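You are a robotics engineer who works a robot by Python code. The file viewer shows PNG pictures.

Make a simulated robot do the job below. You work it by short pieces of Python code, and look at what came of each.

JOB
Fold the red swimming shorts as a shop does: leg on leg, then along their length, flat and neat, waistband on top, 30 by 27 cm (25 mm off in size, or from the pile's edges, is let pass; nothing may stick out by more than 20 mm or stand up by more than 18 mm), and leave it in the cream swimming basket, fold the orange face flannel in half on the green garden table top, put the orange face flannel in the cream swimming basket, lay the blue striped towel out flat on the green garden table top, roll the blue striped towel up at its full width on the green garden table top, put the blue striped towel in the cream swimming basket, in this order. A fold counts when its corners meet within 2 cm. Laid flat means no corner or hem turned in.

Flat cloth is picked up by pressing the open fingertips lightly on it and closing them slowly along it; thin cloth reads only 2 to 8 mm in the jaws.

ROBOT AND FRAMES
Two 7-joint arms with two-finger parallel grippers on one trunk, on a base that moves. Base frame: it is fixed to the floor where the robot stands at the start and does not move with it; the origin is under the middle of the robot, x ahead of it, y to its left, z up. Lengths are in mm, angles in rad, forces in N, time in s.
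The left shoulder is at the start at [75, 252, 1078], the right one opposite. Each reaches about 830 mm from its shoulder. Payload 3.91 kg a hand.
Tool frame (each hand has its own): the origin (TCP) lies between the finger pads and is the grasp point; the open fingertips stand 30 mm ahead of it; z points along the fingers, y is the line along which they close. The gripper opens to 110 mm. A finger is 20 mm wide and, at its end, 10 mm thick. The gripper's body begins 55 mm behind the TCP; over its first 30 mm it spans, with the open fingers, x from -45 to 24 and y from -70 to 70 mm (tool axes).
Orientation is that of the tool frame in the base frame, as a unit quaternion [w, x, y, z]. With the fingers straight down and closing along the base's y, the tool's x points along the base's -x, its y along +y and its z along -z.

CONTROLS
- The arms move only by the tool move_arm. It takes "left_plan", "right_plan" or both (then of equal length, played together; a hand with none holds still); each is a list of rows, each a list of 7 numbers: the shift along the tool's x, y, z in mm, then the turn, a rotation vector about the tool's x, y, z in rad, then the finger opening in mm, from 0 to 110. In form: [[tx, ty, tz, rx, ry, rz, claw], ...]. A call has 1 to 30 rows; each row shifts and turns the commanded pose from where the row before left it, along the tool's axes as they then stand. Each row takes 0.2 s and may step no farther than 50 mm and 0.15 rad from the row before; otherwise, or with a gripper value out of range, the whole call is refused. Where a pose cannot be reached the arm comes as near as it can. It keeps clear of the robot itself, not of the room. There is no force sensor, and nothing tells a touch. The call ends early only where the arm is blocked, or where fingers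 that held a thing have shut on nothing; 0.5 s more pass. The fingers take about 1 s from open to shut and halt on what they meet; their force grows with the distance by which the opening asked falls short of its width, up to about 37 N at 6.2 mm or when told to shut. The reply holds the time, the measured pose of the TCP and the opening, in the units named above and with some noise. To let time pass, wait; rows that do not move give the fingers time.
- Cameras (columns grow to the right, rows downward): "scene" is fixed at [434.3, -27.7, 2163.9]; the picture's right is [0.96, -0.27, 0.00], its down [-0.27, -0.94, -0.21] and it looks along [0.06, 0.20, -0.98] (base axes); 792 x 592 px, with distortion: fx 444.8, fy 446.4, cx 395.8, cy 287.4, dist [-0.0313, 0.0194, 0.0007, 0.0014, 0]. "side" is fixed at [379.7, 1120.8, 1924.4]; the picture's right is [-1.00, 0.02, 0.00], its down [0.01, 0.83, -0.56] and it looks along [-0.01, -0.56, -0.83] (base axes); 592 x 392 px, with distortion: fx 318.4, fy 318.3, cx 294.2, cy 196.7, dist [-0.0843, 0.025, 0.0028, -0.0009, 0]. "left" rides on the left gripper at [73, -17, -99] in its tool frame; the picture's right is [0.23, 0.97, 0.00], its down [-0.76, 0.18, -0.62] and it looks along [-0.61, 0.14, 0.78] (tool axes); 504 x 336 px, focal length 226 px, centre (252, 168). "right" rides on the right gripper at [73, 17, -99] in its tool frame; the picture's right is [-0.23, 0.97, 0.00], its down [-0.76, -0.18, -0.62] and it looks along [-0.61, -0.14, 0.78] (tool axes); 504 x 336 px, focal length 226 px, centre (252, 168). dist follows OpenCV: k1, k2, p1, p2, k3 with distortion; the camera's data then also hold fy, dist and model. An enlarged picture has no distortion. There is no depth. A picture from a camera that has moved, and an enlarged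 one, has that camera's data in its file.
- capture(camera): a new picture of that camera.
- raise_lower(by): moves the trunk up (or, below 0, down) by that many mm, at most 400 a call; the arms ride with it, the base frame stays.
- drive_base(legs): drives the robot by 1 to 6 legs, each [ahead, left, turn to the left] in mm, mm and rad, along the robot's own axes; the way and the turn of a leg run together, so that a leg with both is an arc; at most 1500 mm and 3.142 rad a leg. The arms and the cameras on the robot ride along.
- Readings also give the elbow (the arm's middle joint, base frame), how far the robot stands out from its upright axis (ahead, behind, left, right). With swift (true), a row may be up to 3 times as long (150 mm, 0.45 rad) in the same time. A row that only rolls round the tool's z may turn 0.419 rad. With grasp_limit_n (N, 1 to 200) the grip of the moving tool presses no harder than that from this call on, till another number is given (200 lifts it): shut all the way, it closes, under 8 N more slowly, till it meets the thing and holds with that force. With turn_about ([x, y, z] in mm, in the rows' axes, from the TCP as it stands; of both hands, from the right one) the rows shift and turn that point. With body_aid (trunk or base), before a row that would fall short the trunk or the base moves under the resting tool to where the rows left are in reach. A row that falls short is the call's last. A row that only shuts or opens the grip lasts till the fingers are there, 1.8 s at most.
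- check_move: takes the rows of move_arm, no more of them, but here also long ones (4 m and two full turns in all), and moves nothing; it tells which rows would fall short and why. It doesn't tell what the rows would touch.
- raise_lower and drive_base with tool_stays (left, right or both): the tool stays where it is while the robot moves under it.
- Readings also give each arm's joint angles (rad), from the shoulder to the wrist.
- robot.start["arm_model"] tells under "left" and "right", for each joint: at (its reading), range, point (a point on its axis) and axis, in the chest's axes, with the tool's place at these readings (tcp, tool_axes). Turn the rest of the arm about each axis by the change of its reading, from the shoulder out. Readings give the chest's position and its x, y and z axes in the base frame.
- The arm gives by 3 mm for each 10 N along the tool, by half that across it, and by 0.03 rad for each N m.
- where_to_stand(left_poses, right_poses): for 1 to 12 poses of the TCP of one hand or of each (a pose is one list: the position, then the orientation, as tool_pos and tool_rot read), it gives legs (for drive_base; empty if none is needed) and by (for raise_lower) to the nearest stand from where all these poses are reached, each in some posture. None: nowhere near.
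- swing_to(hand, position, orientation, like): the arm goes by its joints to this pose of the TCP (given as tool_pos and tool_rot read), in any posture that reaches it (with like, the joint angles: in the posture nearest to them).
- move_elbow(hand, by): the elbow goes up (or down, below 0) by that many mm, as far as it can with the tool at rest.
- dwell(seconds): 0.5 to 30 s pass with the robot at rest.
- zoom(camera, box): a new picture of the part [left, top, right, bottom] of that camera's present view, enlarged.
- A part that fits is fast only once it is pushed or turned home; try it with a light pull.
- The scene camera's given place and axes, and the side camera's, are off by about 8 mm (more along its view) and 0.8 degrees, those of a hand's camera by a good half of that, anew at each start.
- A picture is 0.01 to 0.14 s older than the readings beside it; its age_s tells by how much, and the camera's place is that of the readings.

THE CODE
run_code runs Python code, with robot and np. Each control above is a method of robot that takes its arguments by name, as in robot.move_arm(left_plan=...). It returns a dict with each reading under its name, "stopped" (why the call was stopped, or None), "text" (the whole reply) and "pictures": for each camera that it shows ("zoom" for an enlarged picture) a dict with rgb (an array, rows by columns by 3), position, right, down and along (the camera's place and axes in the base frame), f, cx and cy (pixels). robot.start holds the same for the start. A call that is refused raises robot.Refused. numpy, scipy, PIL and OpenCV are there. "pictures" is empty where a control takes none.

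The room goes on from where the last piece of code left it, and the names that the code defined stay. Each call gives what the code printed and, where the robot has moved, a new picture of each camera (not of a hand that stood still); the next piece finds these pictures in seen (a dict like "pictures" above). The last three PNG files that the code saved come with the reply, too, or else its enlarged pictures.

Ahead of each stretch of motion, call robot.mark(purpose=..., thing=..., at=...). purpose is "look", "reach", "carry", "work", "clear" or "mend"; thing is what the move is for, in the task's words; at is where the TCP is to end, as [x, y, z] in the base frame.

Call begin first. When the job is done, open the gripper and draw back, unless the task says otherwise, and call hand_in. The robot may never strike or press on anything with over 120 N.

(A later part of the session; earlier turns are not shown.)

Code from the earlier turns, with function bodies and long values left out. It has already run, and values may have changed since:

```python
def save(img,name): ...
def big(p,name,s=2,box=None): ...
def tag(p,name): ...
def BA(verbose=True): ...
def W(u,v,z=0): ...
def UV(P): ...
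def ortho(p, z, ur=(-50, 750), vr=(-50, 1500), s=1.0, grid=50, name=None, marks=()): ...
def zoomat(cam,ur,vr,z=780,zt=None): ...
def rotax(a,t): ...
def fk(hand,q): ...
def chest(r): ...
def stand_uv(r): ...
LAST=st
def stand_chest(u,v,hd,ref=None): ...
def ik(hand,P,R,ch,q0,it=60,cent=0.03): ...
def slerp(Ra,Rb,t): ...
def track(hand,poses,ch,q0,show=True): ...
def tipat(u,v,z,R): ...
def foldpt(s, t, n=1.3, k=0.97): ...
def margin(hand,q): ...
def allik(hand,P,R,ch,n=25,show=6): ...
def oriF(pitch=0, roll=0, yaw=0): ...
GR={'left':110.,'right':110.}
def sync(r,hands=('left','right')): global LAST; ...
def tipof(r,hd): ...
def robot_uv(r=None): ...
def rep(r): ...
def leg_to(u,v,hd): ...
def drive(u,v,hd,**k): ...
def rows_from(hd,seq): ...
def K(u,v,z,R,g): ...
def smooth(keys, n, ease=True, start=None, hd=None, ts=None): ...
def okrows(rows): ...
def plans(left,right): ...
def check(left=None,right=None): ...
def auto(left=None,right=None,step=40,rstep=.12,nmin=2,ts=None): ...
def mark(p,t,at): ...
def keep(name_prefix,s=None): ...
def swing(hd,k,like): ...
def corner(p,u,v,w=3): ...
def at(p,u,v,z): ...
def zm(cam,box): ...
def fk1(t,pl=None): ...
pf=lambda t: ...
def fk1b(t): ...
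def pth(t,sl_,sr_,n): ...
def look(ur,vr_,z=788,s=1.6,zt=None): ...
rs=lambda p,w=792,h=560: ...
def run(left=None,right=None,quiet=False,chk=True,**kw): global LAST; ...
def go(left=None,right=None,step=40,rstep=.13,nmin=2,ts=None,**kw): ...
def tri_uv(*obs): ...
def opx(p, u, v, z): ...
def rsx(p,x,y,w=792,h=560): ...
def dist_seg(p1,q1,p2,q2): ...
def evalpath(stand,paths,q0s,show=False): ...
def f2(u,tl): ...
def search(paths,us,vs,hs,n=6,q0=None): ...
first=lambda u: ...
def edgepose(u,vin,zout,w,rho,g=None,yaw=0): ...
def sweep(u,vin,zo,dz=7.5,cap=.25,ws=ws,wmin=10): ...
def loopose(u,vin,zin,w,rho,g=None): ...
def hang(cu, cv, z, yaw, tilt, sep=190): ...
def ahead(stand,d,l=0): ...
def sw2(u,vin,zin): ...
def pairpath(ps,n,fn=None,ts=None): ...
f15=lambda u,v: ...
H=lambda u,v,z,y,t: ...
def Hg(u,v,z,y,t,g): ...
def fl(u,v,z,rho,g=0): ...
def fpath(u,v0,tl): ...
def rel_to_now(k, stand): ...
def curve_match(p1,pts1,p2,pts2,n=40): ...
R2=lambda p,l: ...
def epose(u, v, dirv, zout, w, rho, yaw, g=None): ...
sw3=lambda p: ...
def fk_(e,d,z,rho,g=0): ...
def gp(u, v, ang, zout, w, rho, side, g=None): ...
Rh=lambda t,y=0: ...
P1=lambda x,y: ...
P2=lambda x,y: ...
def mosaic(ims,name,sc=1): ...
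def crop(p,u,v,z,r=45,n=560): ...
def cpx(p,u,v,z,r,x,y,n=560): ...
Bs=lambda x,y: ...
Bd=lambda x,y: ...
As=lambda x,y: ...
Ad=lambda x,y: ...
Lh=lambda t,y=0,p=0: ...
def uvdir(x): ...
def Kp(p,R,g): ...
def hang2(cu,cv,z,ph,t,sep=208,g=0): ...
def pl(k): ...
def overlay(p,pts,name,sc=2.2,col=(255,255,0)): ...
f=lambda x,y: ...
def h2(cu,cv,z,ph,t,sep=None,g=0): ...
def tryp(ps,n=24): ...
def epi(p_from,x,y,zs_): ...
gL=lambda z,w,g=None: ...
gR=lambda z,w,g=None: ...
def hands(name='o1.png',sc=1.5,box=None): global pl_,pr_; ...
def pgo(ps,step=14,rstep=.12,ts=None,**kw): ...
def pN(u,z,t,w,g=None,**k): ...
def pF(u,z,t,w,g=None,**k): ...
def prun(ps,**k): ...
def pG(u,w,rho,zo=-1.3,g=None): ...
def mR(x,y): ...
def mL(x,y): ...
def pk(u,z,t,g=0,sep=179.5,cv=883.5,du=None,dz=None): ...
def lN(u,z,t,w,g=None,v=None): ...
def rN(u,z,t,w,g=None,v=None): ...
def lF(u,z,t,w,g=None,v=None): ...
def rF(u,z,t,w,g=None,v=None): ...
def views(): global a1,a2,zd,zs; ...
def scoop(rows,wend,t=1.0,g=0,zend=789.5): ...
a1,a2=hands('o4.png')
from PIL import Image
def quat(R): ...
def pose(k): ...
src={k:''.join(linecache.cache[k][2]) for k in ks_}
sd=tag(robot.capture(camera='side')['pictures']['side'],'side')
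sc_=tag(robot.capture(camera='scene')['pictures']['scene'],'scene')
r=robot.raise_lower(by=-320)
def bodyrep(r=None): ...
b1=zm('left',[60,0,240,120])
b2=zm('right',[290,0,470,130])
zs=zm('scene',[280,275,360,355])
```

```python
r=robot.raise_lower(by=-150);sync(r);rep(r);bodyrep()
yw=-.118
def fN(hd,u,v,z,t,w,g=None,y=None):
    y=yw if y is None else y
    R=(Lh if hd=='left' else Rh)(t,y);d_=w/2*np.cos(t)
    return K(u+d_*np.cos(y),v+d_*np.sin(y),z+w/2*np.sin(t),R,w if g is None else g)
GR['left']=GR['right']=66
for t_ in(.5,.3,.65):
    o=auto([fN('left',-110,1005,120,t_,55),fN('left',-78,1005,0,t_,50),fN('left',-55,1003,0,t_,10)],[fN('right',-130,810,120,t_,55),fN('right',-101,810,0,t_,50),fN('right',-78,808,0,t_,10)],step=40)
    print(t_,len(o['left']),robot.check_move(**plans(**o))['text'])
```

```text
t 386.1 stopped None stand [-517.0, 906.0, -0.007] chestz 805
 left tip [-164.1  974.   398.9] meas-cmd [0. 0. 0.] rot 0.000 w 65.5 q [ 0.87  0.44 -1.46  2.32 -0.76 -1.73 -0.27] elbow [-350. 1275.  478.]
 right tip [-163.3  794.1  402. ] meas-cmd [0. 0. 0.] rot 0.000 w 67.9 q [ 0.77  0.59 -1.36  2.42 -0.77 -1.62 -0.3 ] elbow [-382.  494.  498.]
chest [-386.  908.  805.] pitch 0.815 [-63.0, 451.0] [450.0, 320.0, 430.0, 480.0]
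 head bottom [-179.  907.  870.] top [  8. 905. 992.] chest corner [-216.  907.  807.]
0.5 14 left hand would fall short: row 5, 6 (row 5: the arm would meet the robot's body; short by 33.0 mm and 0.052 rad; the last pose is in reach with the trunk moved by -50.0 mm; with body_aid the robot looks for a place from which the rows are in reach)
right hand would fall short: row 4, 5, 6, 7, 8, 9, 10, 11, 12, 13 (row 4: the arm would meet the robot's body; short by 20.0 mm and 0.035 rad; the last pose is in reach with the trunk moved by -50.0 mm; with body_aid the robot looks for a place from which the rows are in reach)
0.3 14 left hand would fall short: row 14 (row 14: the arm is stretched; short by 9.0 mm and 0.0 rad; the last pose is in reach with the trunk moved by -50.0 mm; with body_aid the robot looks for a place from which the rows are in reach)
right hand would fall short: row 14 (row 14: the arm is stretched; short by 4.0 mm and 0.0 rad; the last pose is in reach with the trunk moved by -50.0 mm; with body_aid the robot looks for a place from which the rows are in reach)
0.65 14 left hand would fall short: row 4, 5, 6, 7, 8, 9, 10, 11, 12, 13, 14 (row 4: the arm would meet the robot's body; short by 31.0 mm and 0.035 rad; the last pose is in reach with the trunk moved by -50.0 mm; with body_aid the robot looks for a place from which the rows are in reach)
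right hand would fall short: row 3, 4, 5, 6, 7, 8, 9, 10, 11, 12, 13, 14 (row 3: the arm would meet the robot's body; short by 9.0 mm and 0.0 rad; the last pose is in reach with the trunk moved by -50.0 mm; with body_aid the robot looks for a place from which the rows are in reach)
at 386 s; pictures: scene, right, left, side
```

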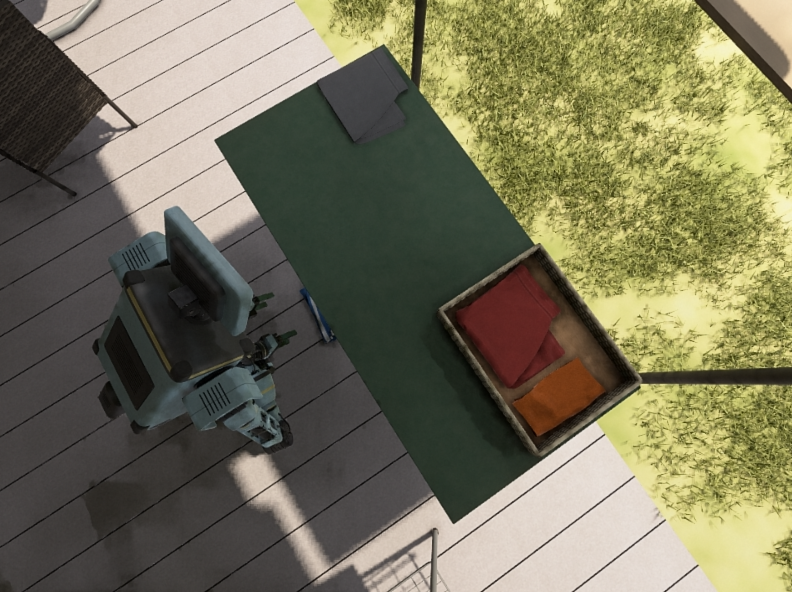

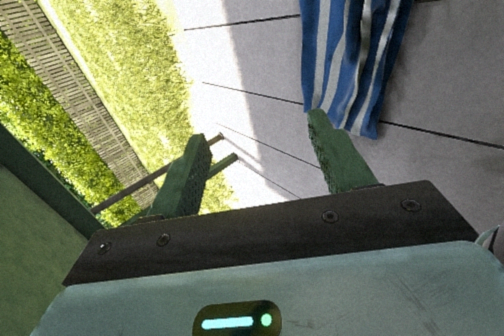

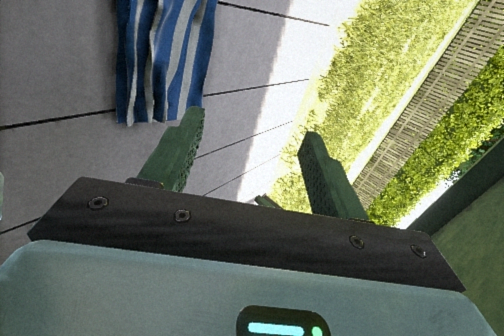

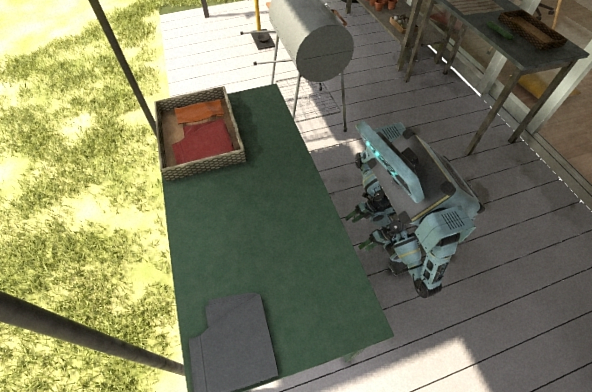

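```python
print(LAST['text'][:400])
mark('mend','blue striped towel',W(-60,905,60))
o=auto([fN('left',-110,995,280,.5,60),fN('left',-82,1004,110,.38,55)],[fN('right',-118,803,283,.5,60),fN('right',-104,810,112,.38,55)],step=42)
print(len(o['left']),robot.check_move(**plans(**o))['text'])
run(**o)
r=robot.raise_lower(by=-50);sync(r);rep(r);bodyrep()
hands(box=[100,0,420,215])
```

```text
t: 386.1
left_tool_pos: [13.9, 416.4, 418.7]
left_tool_rot: [0.245, 0.537, 0.736, 0.333]
left_gripper_width: 65.5
left_joint angles: [0.866, 0.442, -1.463, 2.32, -0.763, -1.731, -0.272]
left_elbow: [-233.1, 653.9, 477.9]
left hand out of reach, approached as far as the arm can: row 1 (row 1: the arm would meet the robot's body; short by 62.0 mm and 0.0 rad)
right_tool_pos: [69.0, 245.1, 421.6]
rig
10 every row is in reach
t 388.9 stopped None stand [-517.0, 906.0, -0.007] chestz 806
 left tip [ -56.3 1002.   119. ] meas-cmd [ 0.3  0.9 -1.2] rot 0.005 w 56.3 q [ 1.06  0.32 -1.22  1.32  0.   -0.94 -0.44] elbow [-280. 1236.  479.]
 right tip [-79.3 807.1 121.4] meas-cmd [-0.6  0.1 -0.8] rot 0.004 w 54.9 q [ 0.96  0.28 -1.11  1.35 -0.12 -1.04 -0.27] elbow [-314.  590.  469.]
t 390.1 stopped None stand [-517.0, 906.0, -0.007] chestz 764
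 left tip [ -55.9 1002.9   68.5] meas-cmd [0. 0. 0.] rot 0.000 w 56.3 q [ 0.91  0.24 -0.95  1.3  -0.11 -0.9  -0.65] elbow [-316. 1213.  423.]
 right tip [-80.8 806.9  70.7] meas-cmd [0. 0. 0.] rot 0.000 w 54.9 q [ 0.8   0.16 -0.83  1.33 -0.26 -0.98 -0.48] elbow [-355.  623.  417.]
chest [-376.  908.  764.] pitch 0.832 [-13.0, 501.0] [490.0, 310.0, 380.0, 360.0]
 head bottom [-167.  906.  825.] top [ 22. 905. 944.] chest corner [-206.  907.  764.]
at 390 s; pictures: scene, right, left, side, o1.png
```

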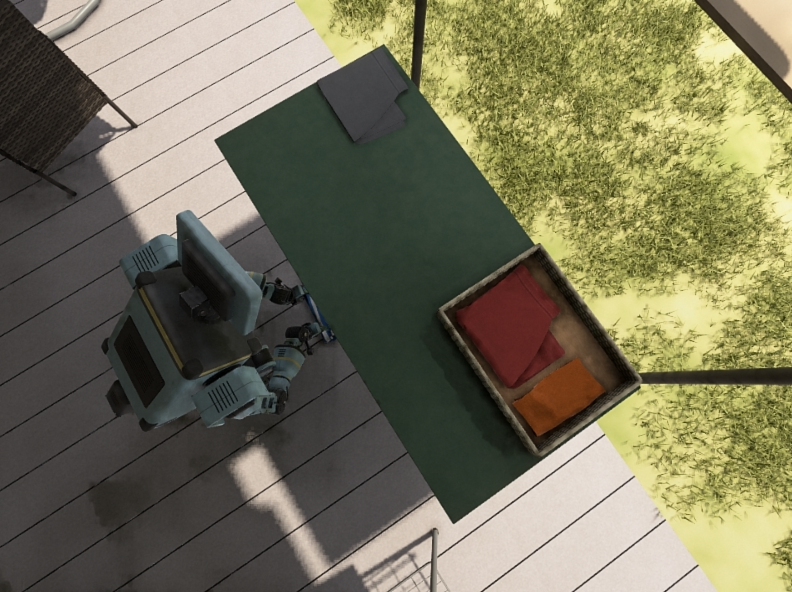

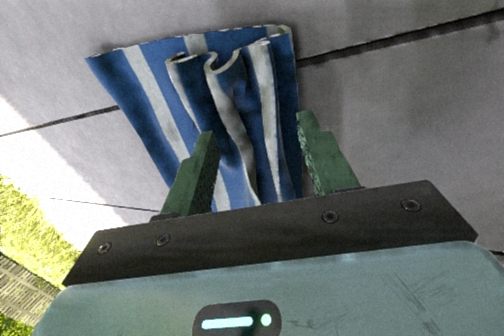

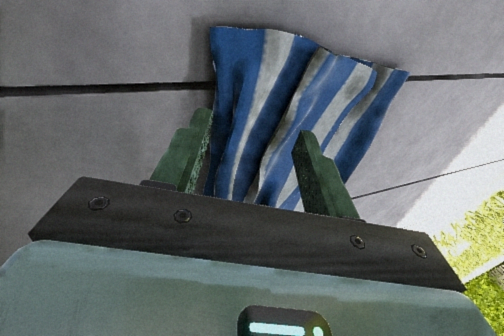

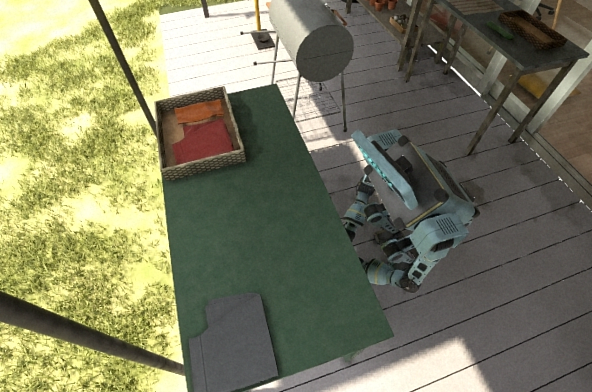

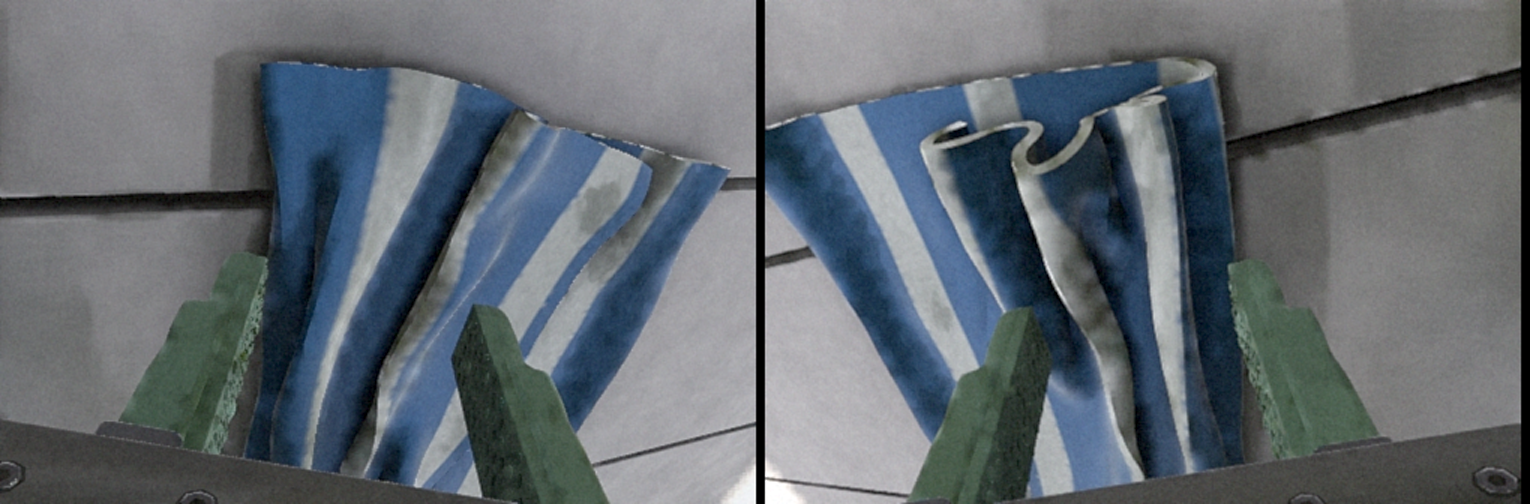

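```python
offs=a1['rgb'].shape[1]*1.5+9
mL=lambda x,y:(x/1.5,y/1.5);mR=lambda x,y:((x-offs)/1.5,y/1.5)
print(a1['rgb'].shape)
for z_ in(-10,0,10):
    print(z_,'gap L',at(a1,*mL(100,203),z_),at(a1,*mL(260,198),z_),'far view',at(b2,(1400-816)/1.6,452/1.6,z_),'| gap R',at(a2,*mR(1240,147),z_),at(a2,*mR(1450,93),z_),'far',at(b1,100/1.6,424/1.6,z_))
print('corner L',tri_uv((a1,*mL(261,65)),(b2,(1281-816)/1.6,510/1.6)))
print('corner R',tri_uv((a2,*mR(1213,66)),(b1,177/1.6,474/1.6)))
print('S fold R',tri_uv((a2,*mR(1165,100)),(b1,217/1.6,484/1.6)))
for z_ in(8,16):
    print(z_,[at(a1,*mL(*p),z_) for p in[(261,65),(272,170),(268,260),(258,390),(246,455)]],[at(a2,*mR(*p),z_) for p in[(1215,70),(1226,150),(1235,250),(1246,400)]])
```

```text
(336, 504, 3)
-10 gap L [370.4 638.9 -10. ] [766.1 609.7 -10. ] far view [-113.5 1030.2  -10. ] | gap R [ 837.2 1072.4  -10. ] [347.6 969.6 -10. ] far [-116.2  784.5  -10. ]
0 gap L [364.7 643.4   0. ] [756.  614.6  -0. ] far view [-116.2 1024.8    0. ] | gap R [ 826.5 1068.5    0. ] [342.4 966.8  -0. ] far [-119.   789.2    0. ]
10 gap L [359.1 648.   10. ] [745.9 619.5  10. ] far view [-118.9 1019.4   10. ] | gap R [ 815.7 1064.6   10. ] [337.1 964.1  10. ] far [-121.8  793.8   10. ]
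corner L (array([-78.1, 903.7, 555.5]), [212.4, 212.4])
corner R (array([-133. ,  888.9,  654.6]), [230.8, 230.8])
S fold R (array([-146.9,  893.2,  681.5]), [234.1, 234.1])
8 [array([699.9, 883.4,   8. ]), array([772.9, 680.1,   8. ]), array([807.6, 451.9,   8. ]), array([858.5,  -4.1,   8. ]), array([ 857.1, -297.6,    8. ])] [array([857.2, 908.9,   8. ]), array([ 866.4, 1074.2,    8. ]), array([ 899.4, 1335. ,    8. ]), array([ 986.2, 1918.3,    8. ])]
16 [array([692.3, 884.9,  16. ]), array([764.6, 683.5,  16. ]), array([799. , 457.3,  16. ]), array([849.4,   5.6,  16. ]), array([ 848. , -285.2,   16. ])] [array([848.3, 907.2,  16. ]), array([ 857.3, 1071. ,   16. ]), array([ 890.1, 1329.3,   16. ]), array([ 976.1, 1907.3,   16. ])]
at 390 s; pictures: none, as the robot has not moved
```

```python
a1=zm('left',[100,0,420,215]);a2=zm('right',[100,0,420,215])
offs=504*1.5+9
for z_ in(-10,0,10):
    print(z_,'gap L',at(a1,*mL(100,203),z_),at(a1,*mL(260,198),z_),'far view',at(b2,(1400-816)/1.6,452/1.6,z_),'| gap R',at(a2,*mR(1240,147),z_),at(a2,*mR(1450,93),z_),'far',at(b1,100/1.6,424/1.6,z_))
print('corner L',tri_uv((a1,*mL(261,65)),(b2,(1281-816)/1.6,510/1.6)))
print('corner R',tri_uv((a2,*mR(1213,66)),(b1,177/1.6,474/1.6)))
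print('S fold R',tri_uv((a2,*mR(1165,100)),(b1,217/1.6,484/1.6)))
for z_ in(8,16):
    print(z_,[at(a1,*mL(*p),z_) for p in[(261,65),(272,170),(268,260),(258,390),(246,455)]],[at(a2,*mR(*p),z_) for p in[(1215,70),(1226,150),(1235,250),(1246,400)]])
```

```text
-10 gap L [-121.5 1006.4  -10. ] [ -67.4 1006.4  -10. ] far view [-113.5 1030.2  -10. ] | gap R [-93.1 793.3 -10. ] [-155.9  793.4  -10. ] far [-116.2  784.5  -10. ]
0 gap L [-121.1 1010.3    0. ] [ -69.7 1010.3    0. ] far view [-116.2 1024.8    0. ] | gap R [-95.9 790.6   0. ] [-155.4  790.7    0. ] far [-119.   789.2    0. ]
10 gap L [-120.6 1014.3   10. ] [ -72.1 1014.3   10. ] far view [-118.9 1019.4   10. ] | gap R [-98.7 787.9  10. ] [-155.  788.   10.] far [-121.8  793.8   10. ]
corner L (array([ -75.1, 1055.8,   30.9]), [1.4, 1.4])
corner R (array([-95. , 763.9,  10.9]), [1.2, 1.2])
S fold R (array([-84.7, 765.5,  29.6]), [1.9, 1.9])
8 [array([ -71. , 1052.1,    8. ]), array([ -67.6, 1022.6,    8. ]), array([-68.9, 990.6,   8. ]), array([-73.3, 928.9,   8. ]), array([-79.7, 888.9,   8. ])] [array([-95.6, 765.4,   8. ]), array([-93.5, 788.3,   8. ]), array([-88.6, 822.9,   8. ]), array([-77.3, 895.5,   8. ])]
16 [array([ -72.9, 1053.5,   16. ]), array([ -69.7, 1025.3,   16. ]), array([-70.9, 994.8,  16. ]), array([-75.1, 936. ,  16. ]), array([-81.2, 897.8,  16. ])] [array([-98. , 764.3,  16. ]), array([-96. , 786.1,  16. ]), array([-91.3, 819.2,  16. ]), array([-80.4, 888.5,  16. ])]
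at 390 s; pictures: 823_zoom.png, 824_zoom.png
```

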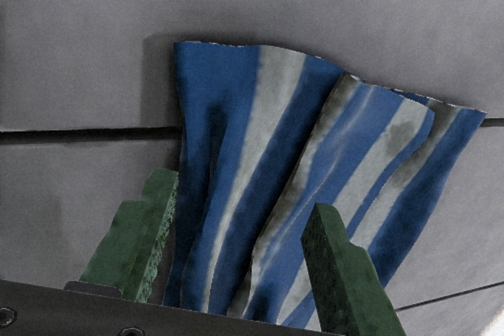

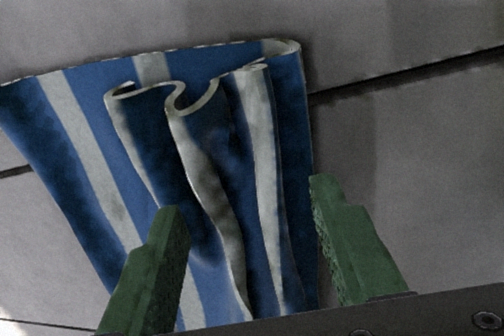

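```python
mark('mend','blue striped towel',W(-70,905,15))
t_=.4
go([fN('left',-80,1004,30,t_,46),fN('left',-80,1004,10,t_,44)],[fN('right',-103,810,30,t_,44),fN('right',-103,810,11,t_,40)],step=14,ts=[.55,1])
a1,a2=hands()
```

```text
t 391.4 stopped None stand [-517.0, 906.0, -0.007] chestz 764
 left tip [ -60.  1000.7   18.5] meas-cmd [ 0. -1.  0.] rot 0.009 w 45.5 q [ 0.94  0.14 -0.94  1.01 -0.2  -0.7  -0.57] elbow [-308. 1181.  420.]
 right tip [-83.5 807.9  19.4] meas-cmd [1.3 0.  0.7] rot 0.004 w 39.9 q [ 0.84  0.08 -0.83  1.04 -0.36 -0.79 -0.38] elbow [-339.  649.  416.]
at 391 s; pictures: scene, right, left, side, o1.png
```

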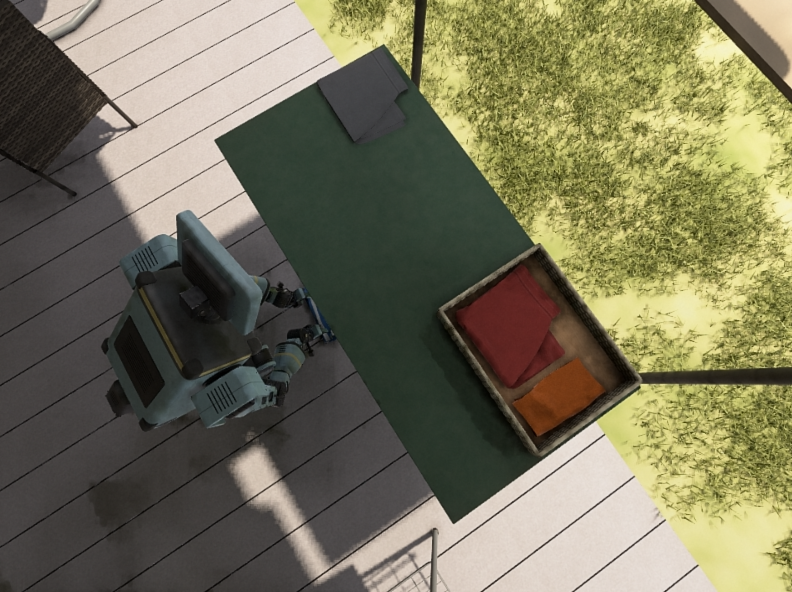

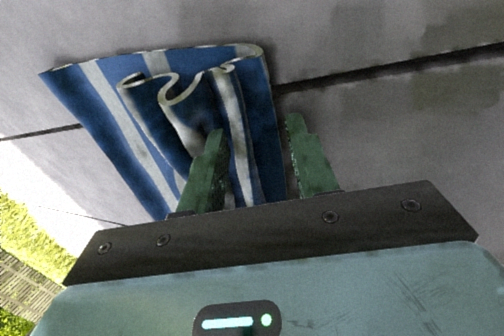

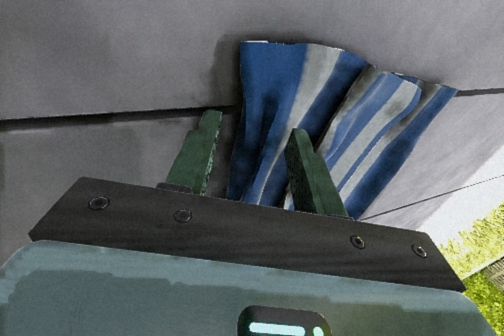

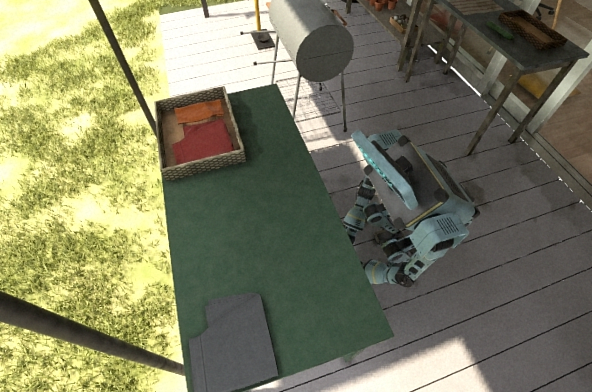

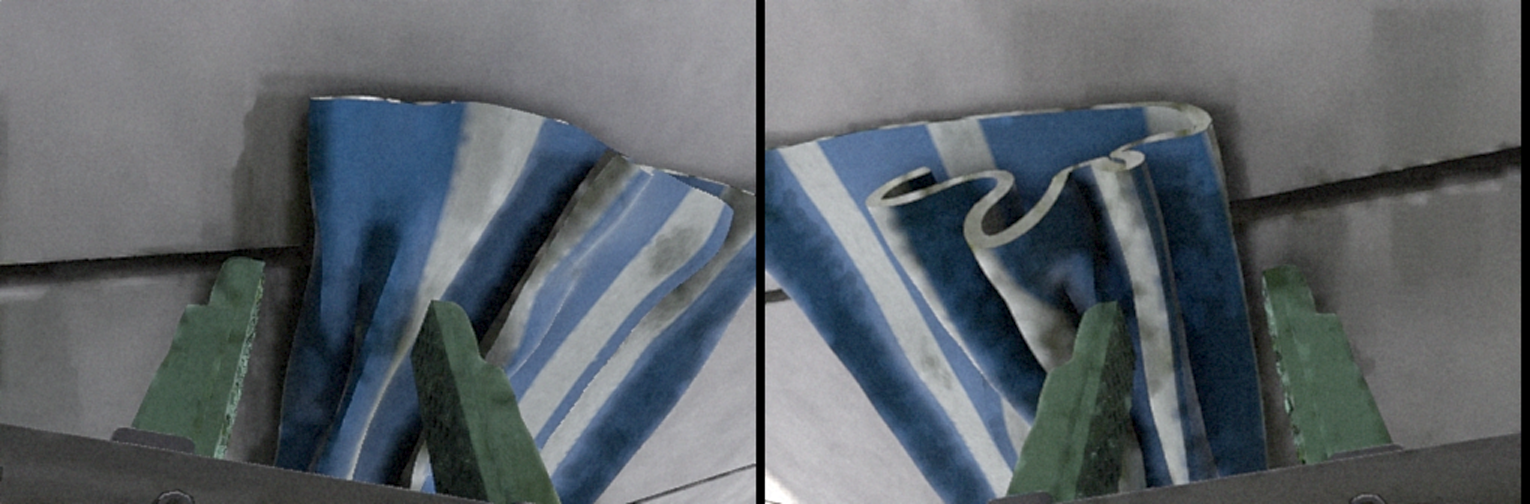

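```python
rl=[(-79,7,.31,42),(-76,6,.25,36),(-72,6,.25,28),(-68,6,.25,20),(-65,6,.25,13)]
rr=[(-102,8,.31,39),(-100,7,.25,34),(-96,7,.25,27),(-92,7,.25,20),(-89,7,.25,13)]
run([fN('left',u_,1004-.118*(u_+80),z_,t_,w_) for u_,z_,t_,w_ in rl]+[fN('left',-63,1002,6.5,.25,8,0)]*2,[fN('right',u_,810-.118*(u_+103),z_,t_,w_) for u_,z_,t_,w_ in rr]+[fN('right',-87,808,7.5,.25,8,0)]*2)
a1,a2=hands()
```

```text
t 393.5 stopped None stand [-517.0, 906.0, -0.007] chestz 764
 left tip [ -59.1 1000.1    8.4] meas-cmd [ 0.1 -1.4  0.9] rot 0.006 w 7.3 q [ 1.02  0.1  -0.96  0.9   0.05 -0.76 -0.75] elbow [-280. 1167.  425.]
 right tip [-82.1 808.5   9.9] meas-cmd [1.1 0.8 1.4] rot 0.005 w 8.0 q [ 0.92  0.06 -0.82  0.96 -0.12 -0.83 -0.56] elbow [-313.  656.  419.]
at 394 s; pictures: scene, right, left, side, o1.png
```

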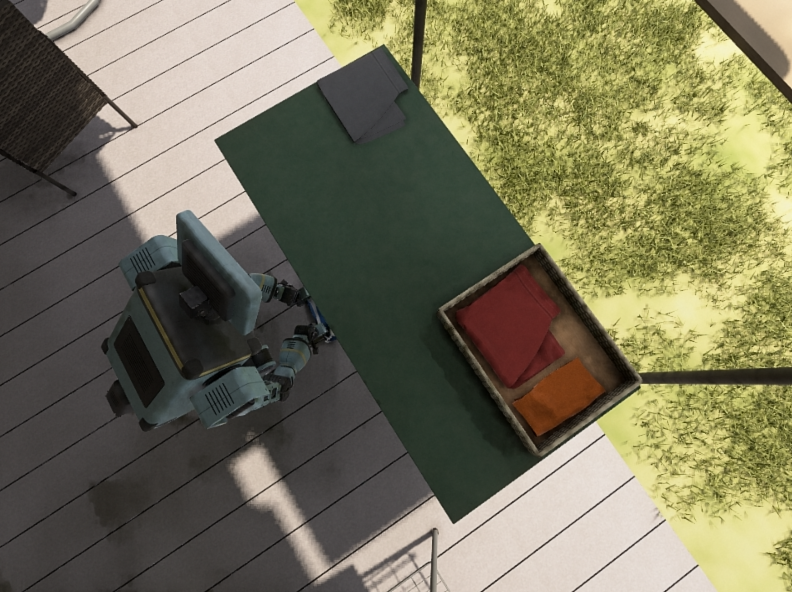

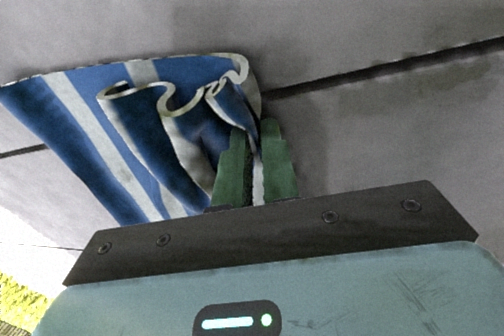

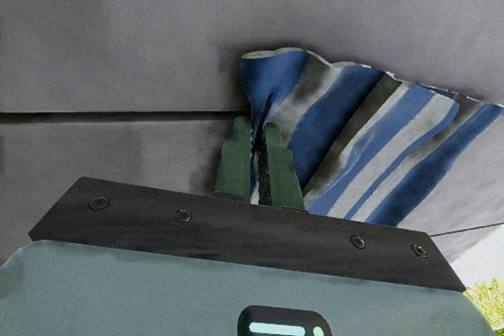

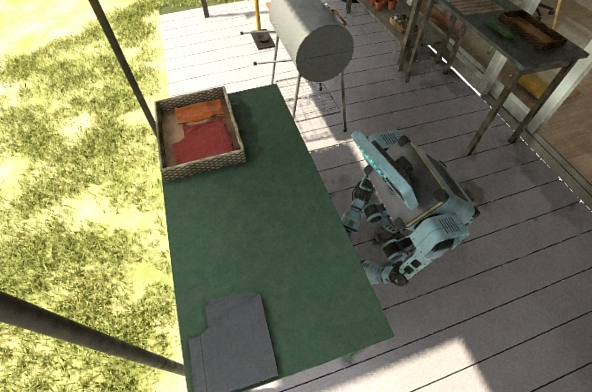

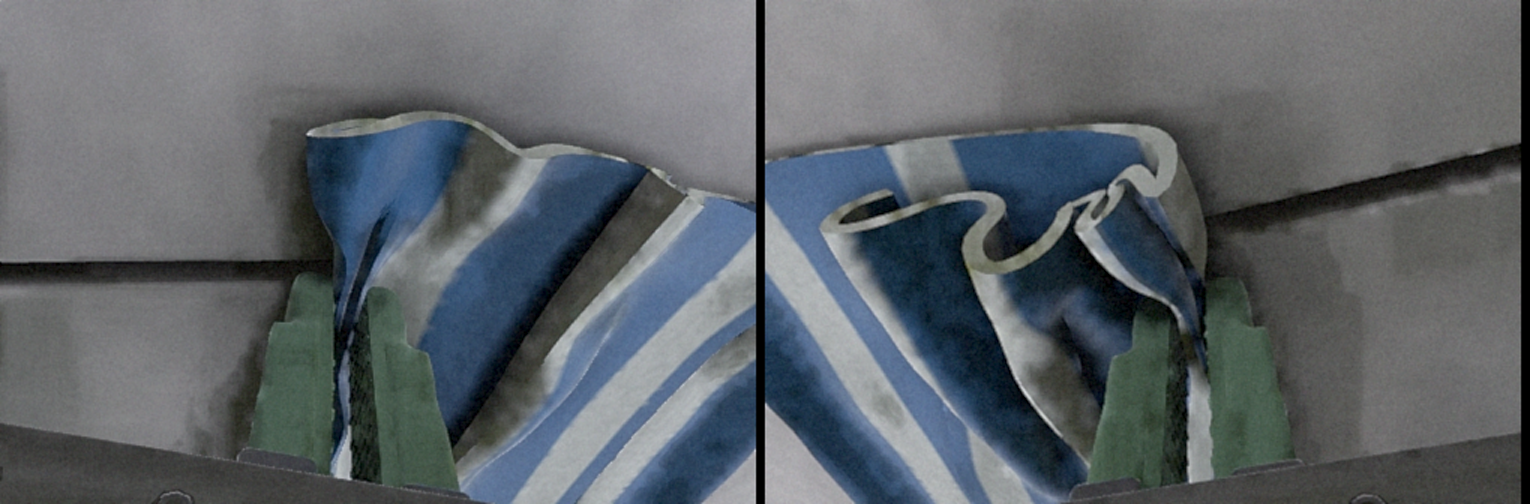

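```python
mark('mend','blue striped towel',W(-125,905,700))
GR['left']=GR['right']=0
Lk=[K(-90,1001,60,Lh(.25,-.08),0),K(-118,1002,180,Lh(.22,-.02),0),K(-122,1002,300,Lh(.2),0)]
Rk=[K(-105,808,62,Rh(.25,-.08),0),K(-120,808,182,Rh(.22,-.02),0),K(-122,808,302,Rh(.2),0)]
o=auto(Lk,Rk,step=32);print(len(o['left']),robot.check_move(**plans(**o))['text'])
run(**o)
pl_=tag(robot.capture(camera='left')['pictures']['left'],'left');pr_=tag(robot.capture(camera='right')['pictures']['right'],'right')
mosaic([pl_['rgb'],pr_['rgb']],'o1.png',1.5)
assert min(LAST['left_gripper_width'],LAST['right_gripper_width'])>3
r=robot.raise_lower(by=400);sync(r);rep(r);bodyrep();print(r['text'][:50])
a1,a2=hands('o2.png',box=[60,0,444,256])
big(zoomat('side',(-250,0),(720,1080),400,750),'o3.png',2)
```

```text
13 every row is in reach
t 396.6 stopped None stand [-517.0, 906.0, -0.007] chestz 764
 left tip [-121.7 1001.6  300.3] meas-cmd [ 0.3 -0.3  0.3] rot 0.005 w 7.0 q [ 0.85  0.33 -0.86  2.21  0.08 -1.84 -0.64] elbow [-334. 1246.  427.]
 right tip [-121.2  808.5  303.1] meas-cmd [0.8 0.5 1.1] rot 0.002 w 7.7 q [ 0.8   0.28 -0.8   2.21  0.03 -1.85 -0.73] elbow [-353.  582.  423.]
t 403.7 stopped None stand [-517.0, 906.0, -0.007] chestz 1159
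 left tip [-121.7 1001.3  699.4] meas-cmd [0. 0. 0.] rot 0.000 w 7.0 q [ 0.74  0.34 -0.87  1.97  0.29 -1.76 -0.62] elbow [-342. 1247.  848.]
 right tip [-121.8  808.5  701.3] meas-cmd [0. 0. 0.] rot 0.000 w 7.7 q [ 0.71  0.31 -0.83  1.97  0.27 -1.77 -0.68] elbow [-353.  573.  844.]
chest [-474.  908. 1159.] pitch 0.444 [-413.0, 101.0] [430.0, 290.0, 410.0, 400.0]
 head bottom [-304.  907. 1294.] top [-173.  906. 1476.] chest corner [-316.  907. 1223.]
t: 403.7
left_tool_pos: [61.8, 460.3, 728.8]
left_
at 404 s; pictures: scene, right, left, side, o1.png, o2.png, o3.png
```

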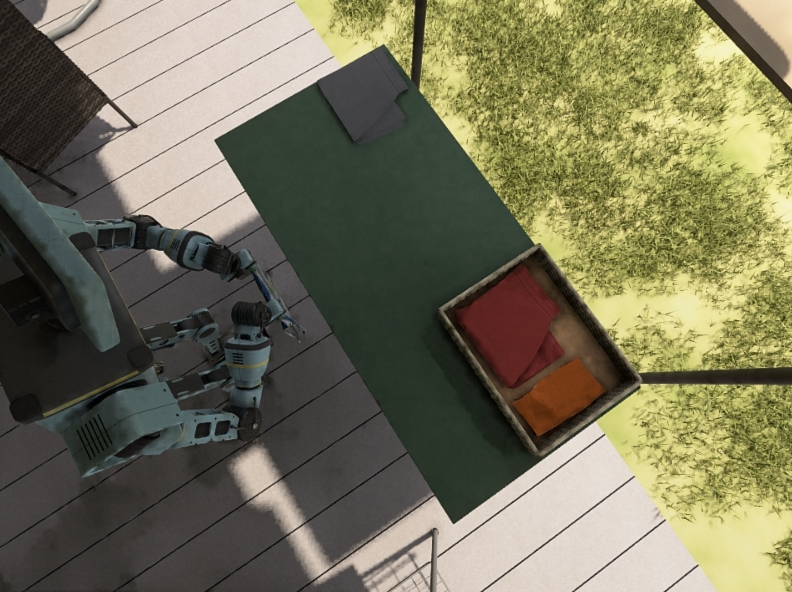

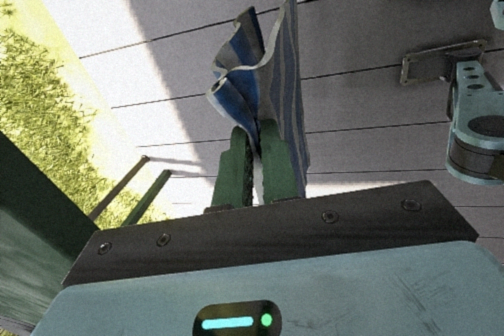

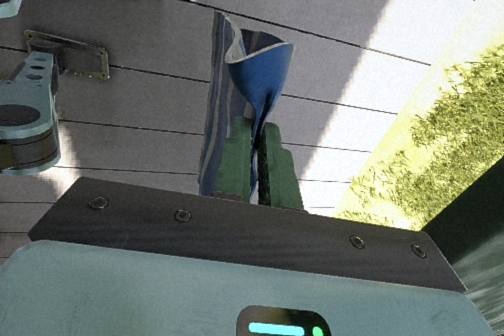

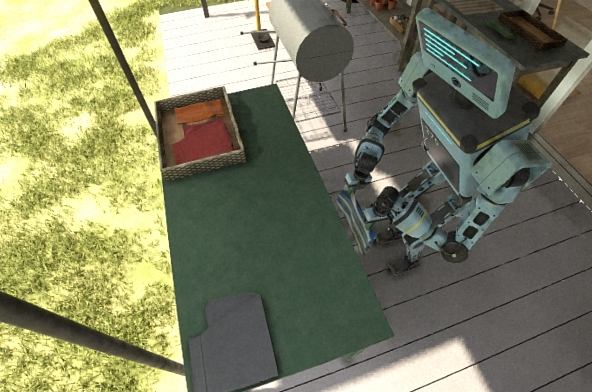

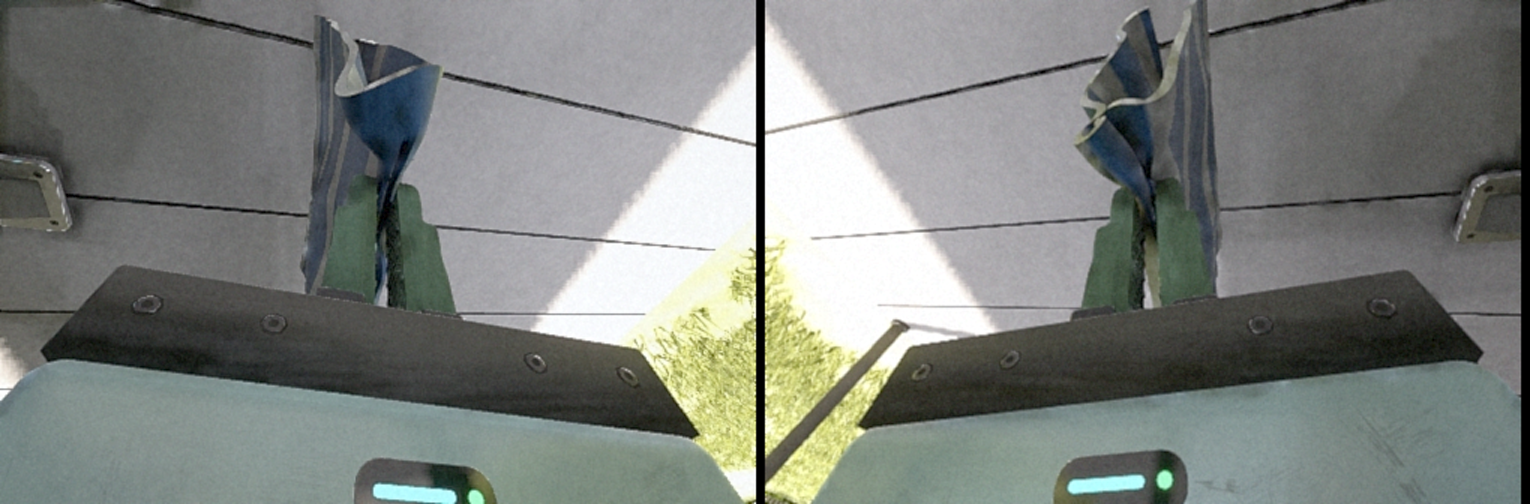

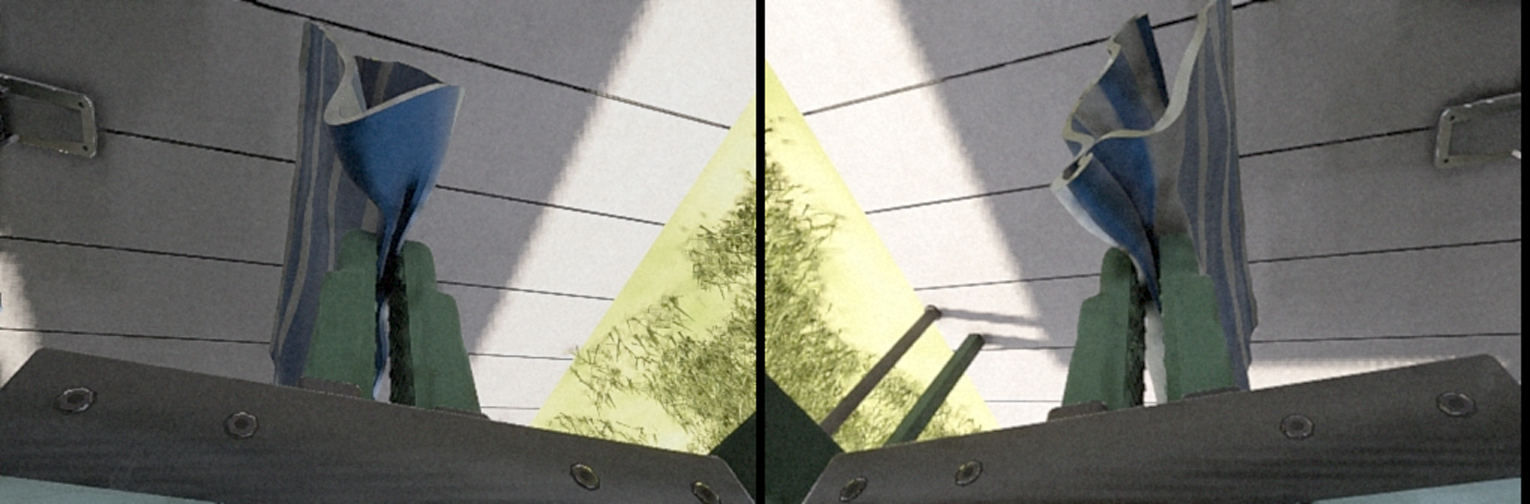

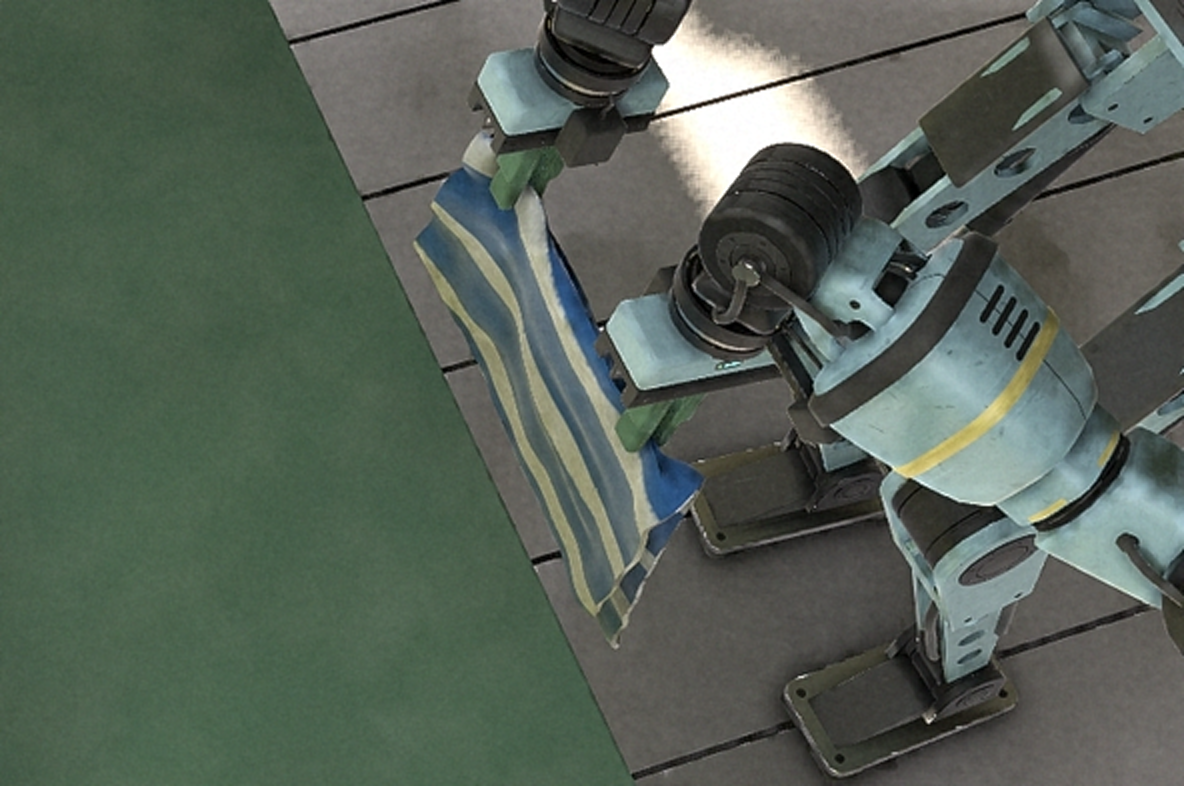

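```python
for i in [111,112,113,115,116]:
    s_=src['code%d'%i]
    s_='\n'.join(l for l in s_.split('\n') if not any(x in l for x in('mosaic','overlay','capture(')))
    print('#####',i);print(s_[:1300])
zd=zoomat('side',(-250,0),(720,1080),400,750)
aL=zm('left',[60,0,444,256]);aR=zm('right',[60,0,444,256])
print('near half left corner',tri_uv((aL,305/1.5,20/1.5),(zd,616/2,648/2)))
print('far half left corner',tri_uv((aL,357/1.5,58/1.5),(zd,595/2,615/2)))
print('far half right corner',tri_uv((aR,(1143-765)/1.5,15/1.5),(zd,416/2,245/2)))
big(zd,'o1.png',1)
```

```text
##### 111
zs=zoomat('scene',(200,420),(1000,1380),780,1320);zd=zoomat('side',(200,420),(1000,1380),780,1320)
print('bottom right',tri_uv((zs,778/1.4,645/1.4),(zd,515/2,460/2)),'top right',tri_uv((zs,757/1.4,310/1.4),(zd,452/2,63/2)))
for z in (800,820,840): print(z,at(zd,515/2,460/2,z),at(zd,669/2,632/2,z))
print('chest',UV(np.array(LAST['chest position'])))
Q0={hd:np.array(LAST[hd+'_joint angles']) for hd in('left','right')}
for A_ in (380,430,480,530):
    ps=[h2(A_,0,1000,0,.5,150)]+[h2(A_+dx,0,810,0,t,150) for dx,t in((0,.75),(10,.3),(20,-.3),(30,-.8))]
    print(A_,evalpath((0,0,0),{'left':[p[0] for p in ps],'right':[p[1] for p in ps]},Q0,show=A_==430))
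for A_ in (700,750,800):
    ps=[h2(600,0,1318,0,.95),h2(A_,0,1300,0,1.15),h2(A_-150,0,1150,0,.9),h2(A_-300,0,1000,0,.8)]
    print(A_,evalpath((0,0,0),{'left':[p[0] for p in ps],'right':[p[1] for p in ps]},Q0,show=A_==750))

##### 112
zr=tag(robot.zoom(camera='right',box=[350,0,504,170])['pictures']['zoom'],'right');zl=tag(robot.zoom(camera='left',box=[20,0,200,200])['pictures']['zoom'],'left')
##### 113
for z in (855,865,875): print(at(zl,278/2,388/2,z),at(zs,778/1.4,645/1.4,z),at(zd,515/2,460/2,z),at(zd,669/2,632/2,z))
print([at(zr,x/2,y/2,865) for x,y in [(724,495),(765,380),(775,240),(812,125),(735,70),(770,5)]])
print([at(z3,x/2,y/2,865) for x,y in [(770,710),(718,660),(670,545),(610,485),(545,380),(455,370)]])
for A_ in (800,850):
    ps=[h2(600,0,1318,0,.95),h2(A_,0,1260,0,1.2),h2(A_-150,0,1100,0,.9),h2(A_-300,0,950,0,.8),h2(A_-420,0,800,0,.7)]
    print(A_,evalpath((0,0,0),{'left':[p[0] for p in ps],'right':[p[1] for p in ps]},Q0,show=True))

##### 115
run(Lr,Rr)
zs=zoomat('scene',(330,690),(660,1100),780,900);zd=zoomat('side',(330,690),(660,1100),780,1000)
ortho(zs,783,(330,690),(660,1100),2.2,name='o1.png');big(zd,'o2.png',2)

##### 116
Lr,Rr=pairpath([[400,900,1095,0,.95],[340,903,1090,0,.92]],6,fn=h2);run(Lr,Rr)
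zs=zoomat('scene',(480,660),(690,870),780,800);zd=zoomat('side',(480,660),(690,870),780,800)
ortho(zs,783,(480,660),(690,870),4,name='o1.png');big(zd,'o2.png',1.6)

near half left corner (array([-136.2, 1041.6,  448.6]), [0.2, 0.2])
far half left corner (array([-109.2, 1036.4,  515.9]), [1.0, 1.0])
far half right corner (array([-95.7, 749.2, 561. ]), [5.6, 5.6])
at 404 s; pictures: o1.png
```

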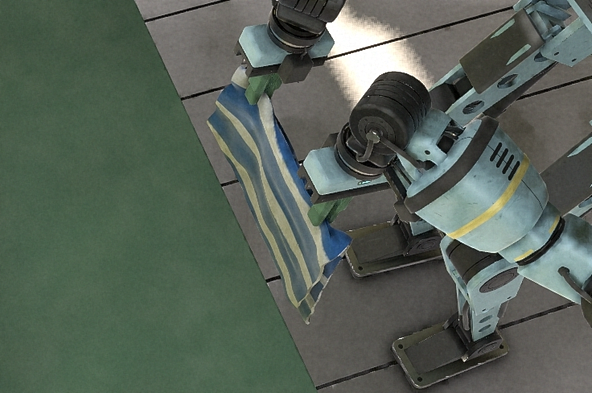

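```python
REF1222={'robot x, y, heading':[-142.6,296.2,0.302],'chest position':[-127.1,301.7,1222.6],'chest axes':[[0.9138,0.2834,-0.291],[-0.2963,0.9551,-0.0001],[0.278,0.0863,0.9567]]}
_sc=stand_chest
def stand_chest(u,v,hd,ref=None): return _sc(u,v,hd,ref or REF1222)
Qs={'left':np.array([1.29,0.35,-2.06,2.15,-0.03,-1.78,0.46]),'right':np.array([1.29,0.52,-2.06,2.24,-0.12,-1.71,0.4])}
cyc=[pN(-42,792,.76,54),pN(-12,771,1.0,54),pk(1,792,1.0),pk(-49,797,.85),pk(-23,829,.14),pk(30,806,-.68),pk(90,812,-.68)]
for su in(-372,-340,-315,-290):
    print(su,evalpath((su,883,0),{'left':[p[0] for p in cyc],'right':[p[1] for p in cyc]},Qs,show=su==-315))
dr=[h2(0,883,800,0,.9,190),h2(200,883,1050,0,.85,190),h2(380,883,1312,0,1.0,190),h2(495,883,1292,0,1.17,190),h2(515,883,1268,0,1.2,190),h2(330,883,1095,0,.95,190),h2(30,883,798,0,.72,190)]
for su in(-340,-315):
    print(su,evalpath((su,883,0),{'left':[p[0] for p in dr],'right':[p[1] for p in dr]},Qs,show=su==-315))
```

```text
-372 (np.float64(0.28), np.float64(0.6), 179, 97)
-340 (np.float64(0.02), np.float64(0.8), 179, 0)
left [-43. 973. 832.] [ 0.21  0.43 -1.1   2.31 -0.57 -1.55 -0.5 ] err 0 m 0.20 elb [  99.  367. -304.] wr [ 193.   90. -205.]
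left [-23. 973. 810.] [ 0.18  0.46 -1.13  2.15 -0.85 -1.32 -0.31] err 0 m 0.36 elb [  89.  375. -303.] wr [ 201.   90. -263.]
left [-24. 973. 808.] [ 0.17  0.45 -1.12  2.15 -0.86 -1.3  -0.32] err 0 m 0.37 elb [  85.  373. -305.] wr [ 200.   90. -265.]
left [-72. 973. 817.] [ 0.07  0.45 -1.12  2.27 -0.79 -1.41 -0.42] err 0 m 0.24 elb [  56.  372. -310.] wr [ 162.   90. -244.]
left [-27. 973. 859.] [ 0.05 -0.34 -0.42  2.27 -0.49 -1.98 -1.48] err 0 m 0.03 elb [  64.  130. -308.] wr [285.  90. -97.]
left [ 49. 973. 829.] [ 1.44  0.35 -1.67  1.38  1.8  -1.61 -0.55] err 0 m 0.40 elb [340. 337. -46.] wr [518.  90. -99.]
left [109. 973. 835.] [ 1.56  0.21 -1.81  1.07  1.96 -1.61 -0.75] err 0 m 0.40 elb [351. 295. -12.] wr [574.  90. -76.]
right [-43. 794. 835.] [ 0.2   0.43 -1.09  2.32 -0.57 -1.55 -0.51] err 0 m 0.19 elb [  97. -365. -305.] wr [ 192.  -90. -203.]
right [-23. 794. 812.] [ 0.18  0.45 -1.12  2.16 -0.85 -1.31 -0.33] err 0 m 0.36 elb [  87. -373. -304.] wr [ 201.  -90. -261.]
right [-24. 794. 811.] [ 0.16  0.45 -1.11  2.15 -0.86 -1.3  -0.33] err 0 m 0.36 elb [  83. -372. -305.] wr [ 200.  -90. -263.]
right [-72. 794. 819.] [ 0.06  0.44 -1.11  2.28 -0.79 -1.41 -0.44] err 0 m 0.24 elb [  53. -370. -311.] wr [ 162.  -90. -242.]
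right [-27. 794. 861.] [ 0.05 -0.34 -0.42  2.27 -0.5  -1.98 -1.49] err 0 m 0.02 elb [  64. -129. -307.] wr [285. -90. -95.]
right [ 49. 794. 832.] [ 1.44  0.34 -1.67  1.38  1.81 -1.61 -0.55] err 0 m 0.40 elb [ 340. -336.  -44.] wr [518. -89. -97.]
right [109. 794. 838.] [ 1.56  0.21 -1.82  1.07  1.97 -1.61 -0.75] err 0 m 0.40 elb [ 351. -294.  -10.] wr [573. -89. -74.]
-315 (np.float64(0.02), np.float64(0.4), 179, 0)
-290 (np.float64(0.04), np.float64(0.5), 179, 0)
-340 (np.float64(-0.06), np.float64(4.9), 190, 115)
left [-23. 978. 819.] [ 0.58  0.56 -1.48  2.22 -0.57 -1.61 -0.11] err 0 m 0.29 elb [ 184.  403. -249.] wr [ 204.   95. -237.]
left [ 177.  978. 1070.] [ 0.73 -0.23 -0.4   2.17 -0.37 -1.84 -1.38] err 0 m 0.17 elb [ 254.  164. -222.] wr [327.  95.  70.]
left [ 355.  978. 1328.] [ 1.85  0.16 -0.8   1.31  0.49 -1.62 -0.87] err 0 m 0.39 elb [334. 284. 111.] wr [412.  95. 343.]
left [ 467.  978. 1304.] [ 1.86 -0.   -0.76  0.78  0.3  -1.1  -0.99] err 0 m 0.40 elb [333. 231. 116.] wr [520.  95. 320.]
left [ 487.  978. 1279.] [ 1.85 -0.03 -0.79  0.68  0.28 -0.97 -0.97] err 0 m 0.37 elb [333. 222. 112.] wr [546.  95. 297.]
left [ 306.  978. 1112.] [ 1.34  0.29 -0.85  1.74  0.26 -1.59 -0.7 ] err 0 m 0.42 elb [341. 324. -56.] wr [430.  95. 131.]
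left [ 10. 978. 821.] [ 0.73  0.55 -1.43  2.21 -0.21 -1.63 -0.14] err 0 m 0.30 elb [ 222.  401. -220.] wr [ 251.   95. -195.]
right [-23. 788. 819.] [ 0.59  0.56 -1.5   2.22 -0.57 -1.61 -0.1 ] err 0 m 0.29 elb [ 188. -404. -246.] wr [ 204.  -96. -237.]
right [ 177.  788. 1070.] [ 0.73 -0.23 -0.4   2.17 -0.37 -1.84 -1.38] err 0 m 0.17 elb [ 254. -164. -221.] wr [327. -95.  70.]
right [ 355.  788. 1328.] [ 1.85  0.16 -0.8   1.31  0.49 -1.62 -0.87] err 0 m 0.39 elb [ 334. -283.  111.] wr [412. -95. 343.]
right [ 467.  788. 1304.] [ 1.86 -0.   -0.76  0.78  0.3  -1.1  -0.99] err 0 m 0.40 elb [ 332. -230.  116.] wr [520. -95. 321.]
right [ 487.  788. 1279.] [ 1.85 -0.03 -0.79  0.67  0.28 -0.97 -0.97] err 0 m 0.37 elb [ 333. -221.  112.] wr [546. -95. 297.]
right [ 306.  788. 1112.] [ 1.34  0.29 -0.85  1.74  0.26 -1.59 -0.71] err 0 m 0.42 elb [ 342. -324.  -56.] wr [430. -95. 131.]
right [ 10. 788. 821.] [ 0.73  0.55 -1.42  2.22 -0.21 -1.63 -0.14] err 0 m 0.30 elb [ 222. -402. -221.] wr [ 251.  -96. -195.]
-315 (np.float64(0.17), np.float64(0.6), 190, 90)
at 404 s; pictures: none, as the robot has not moved
```

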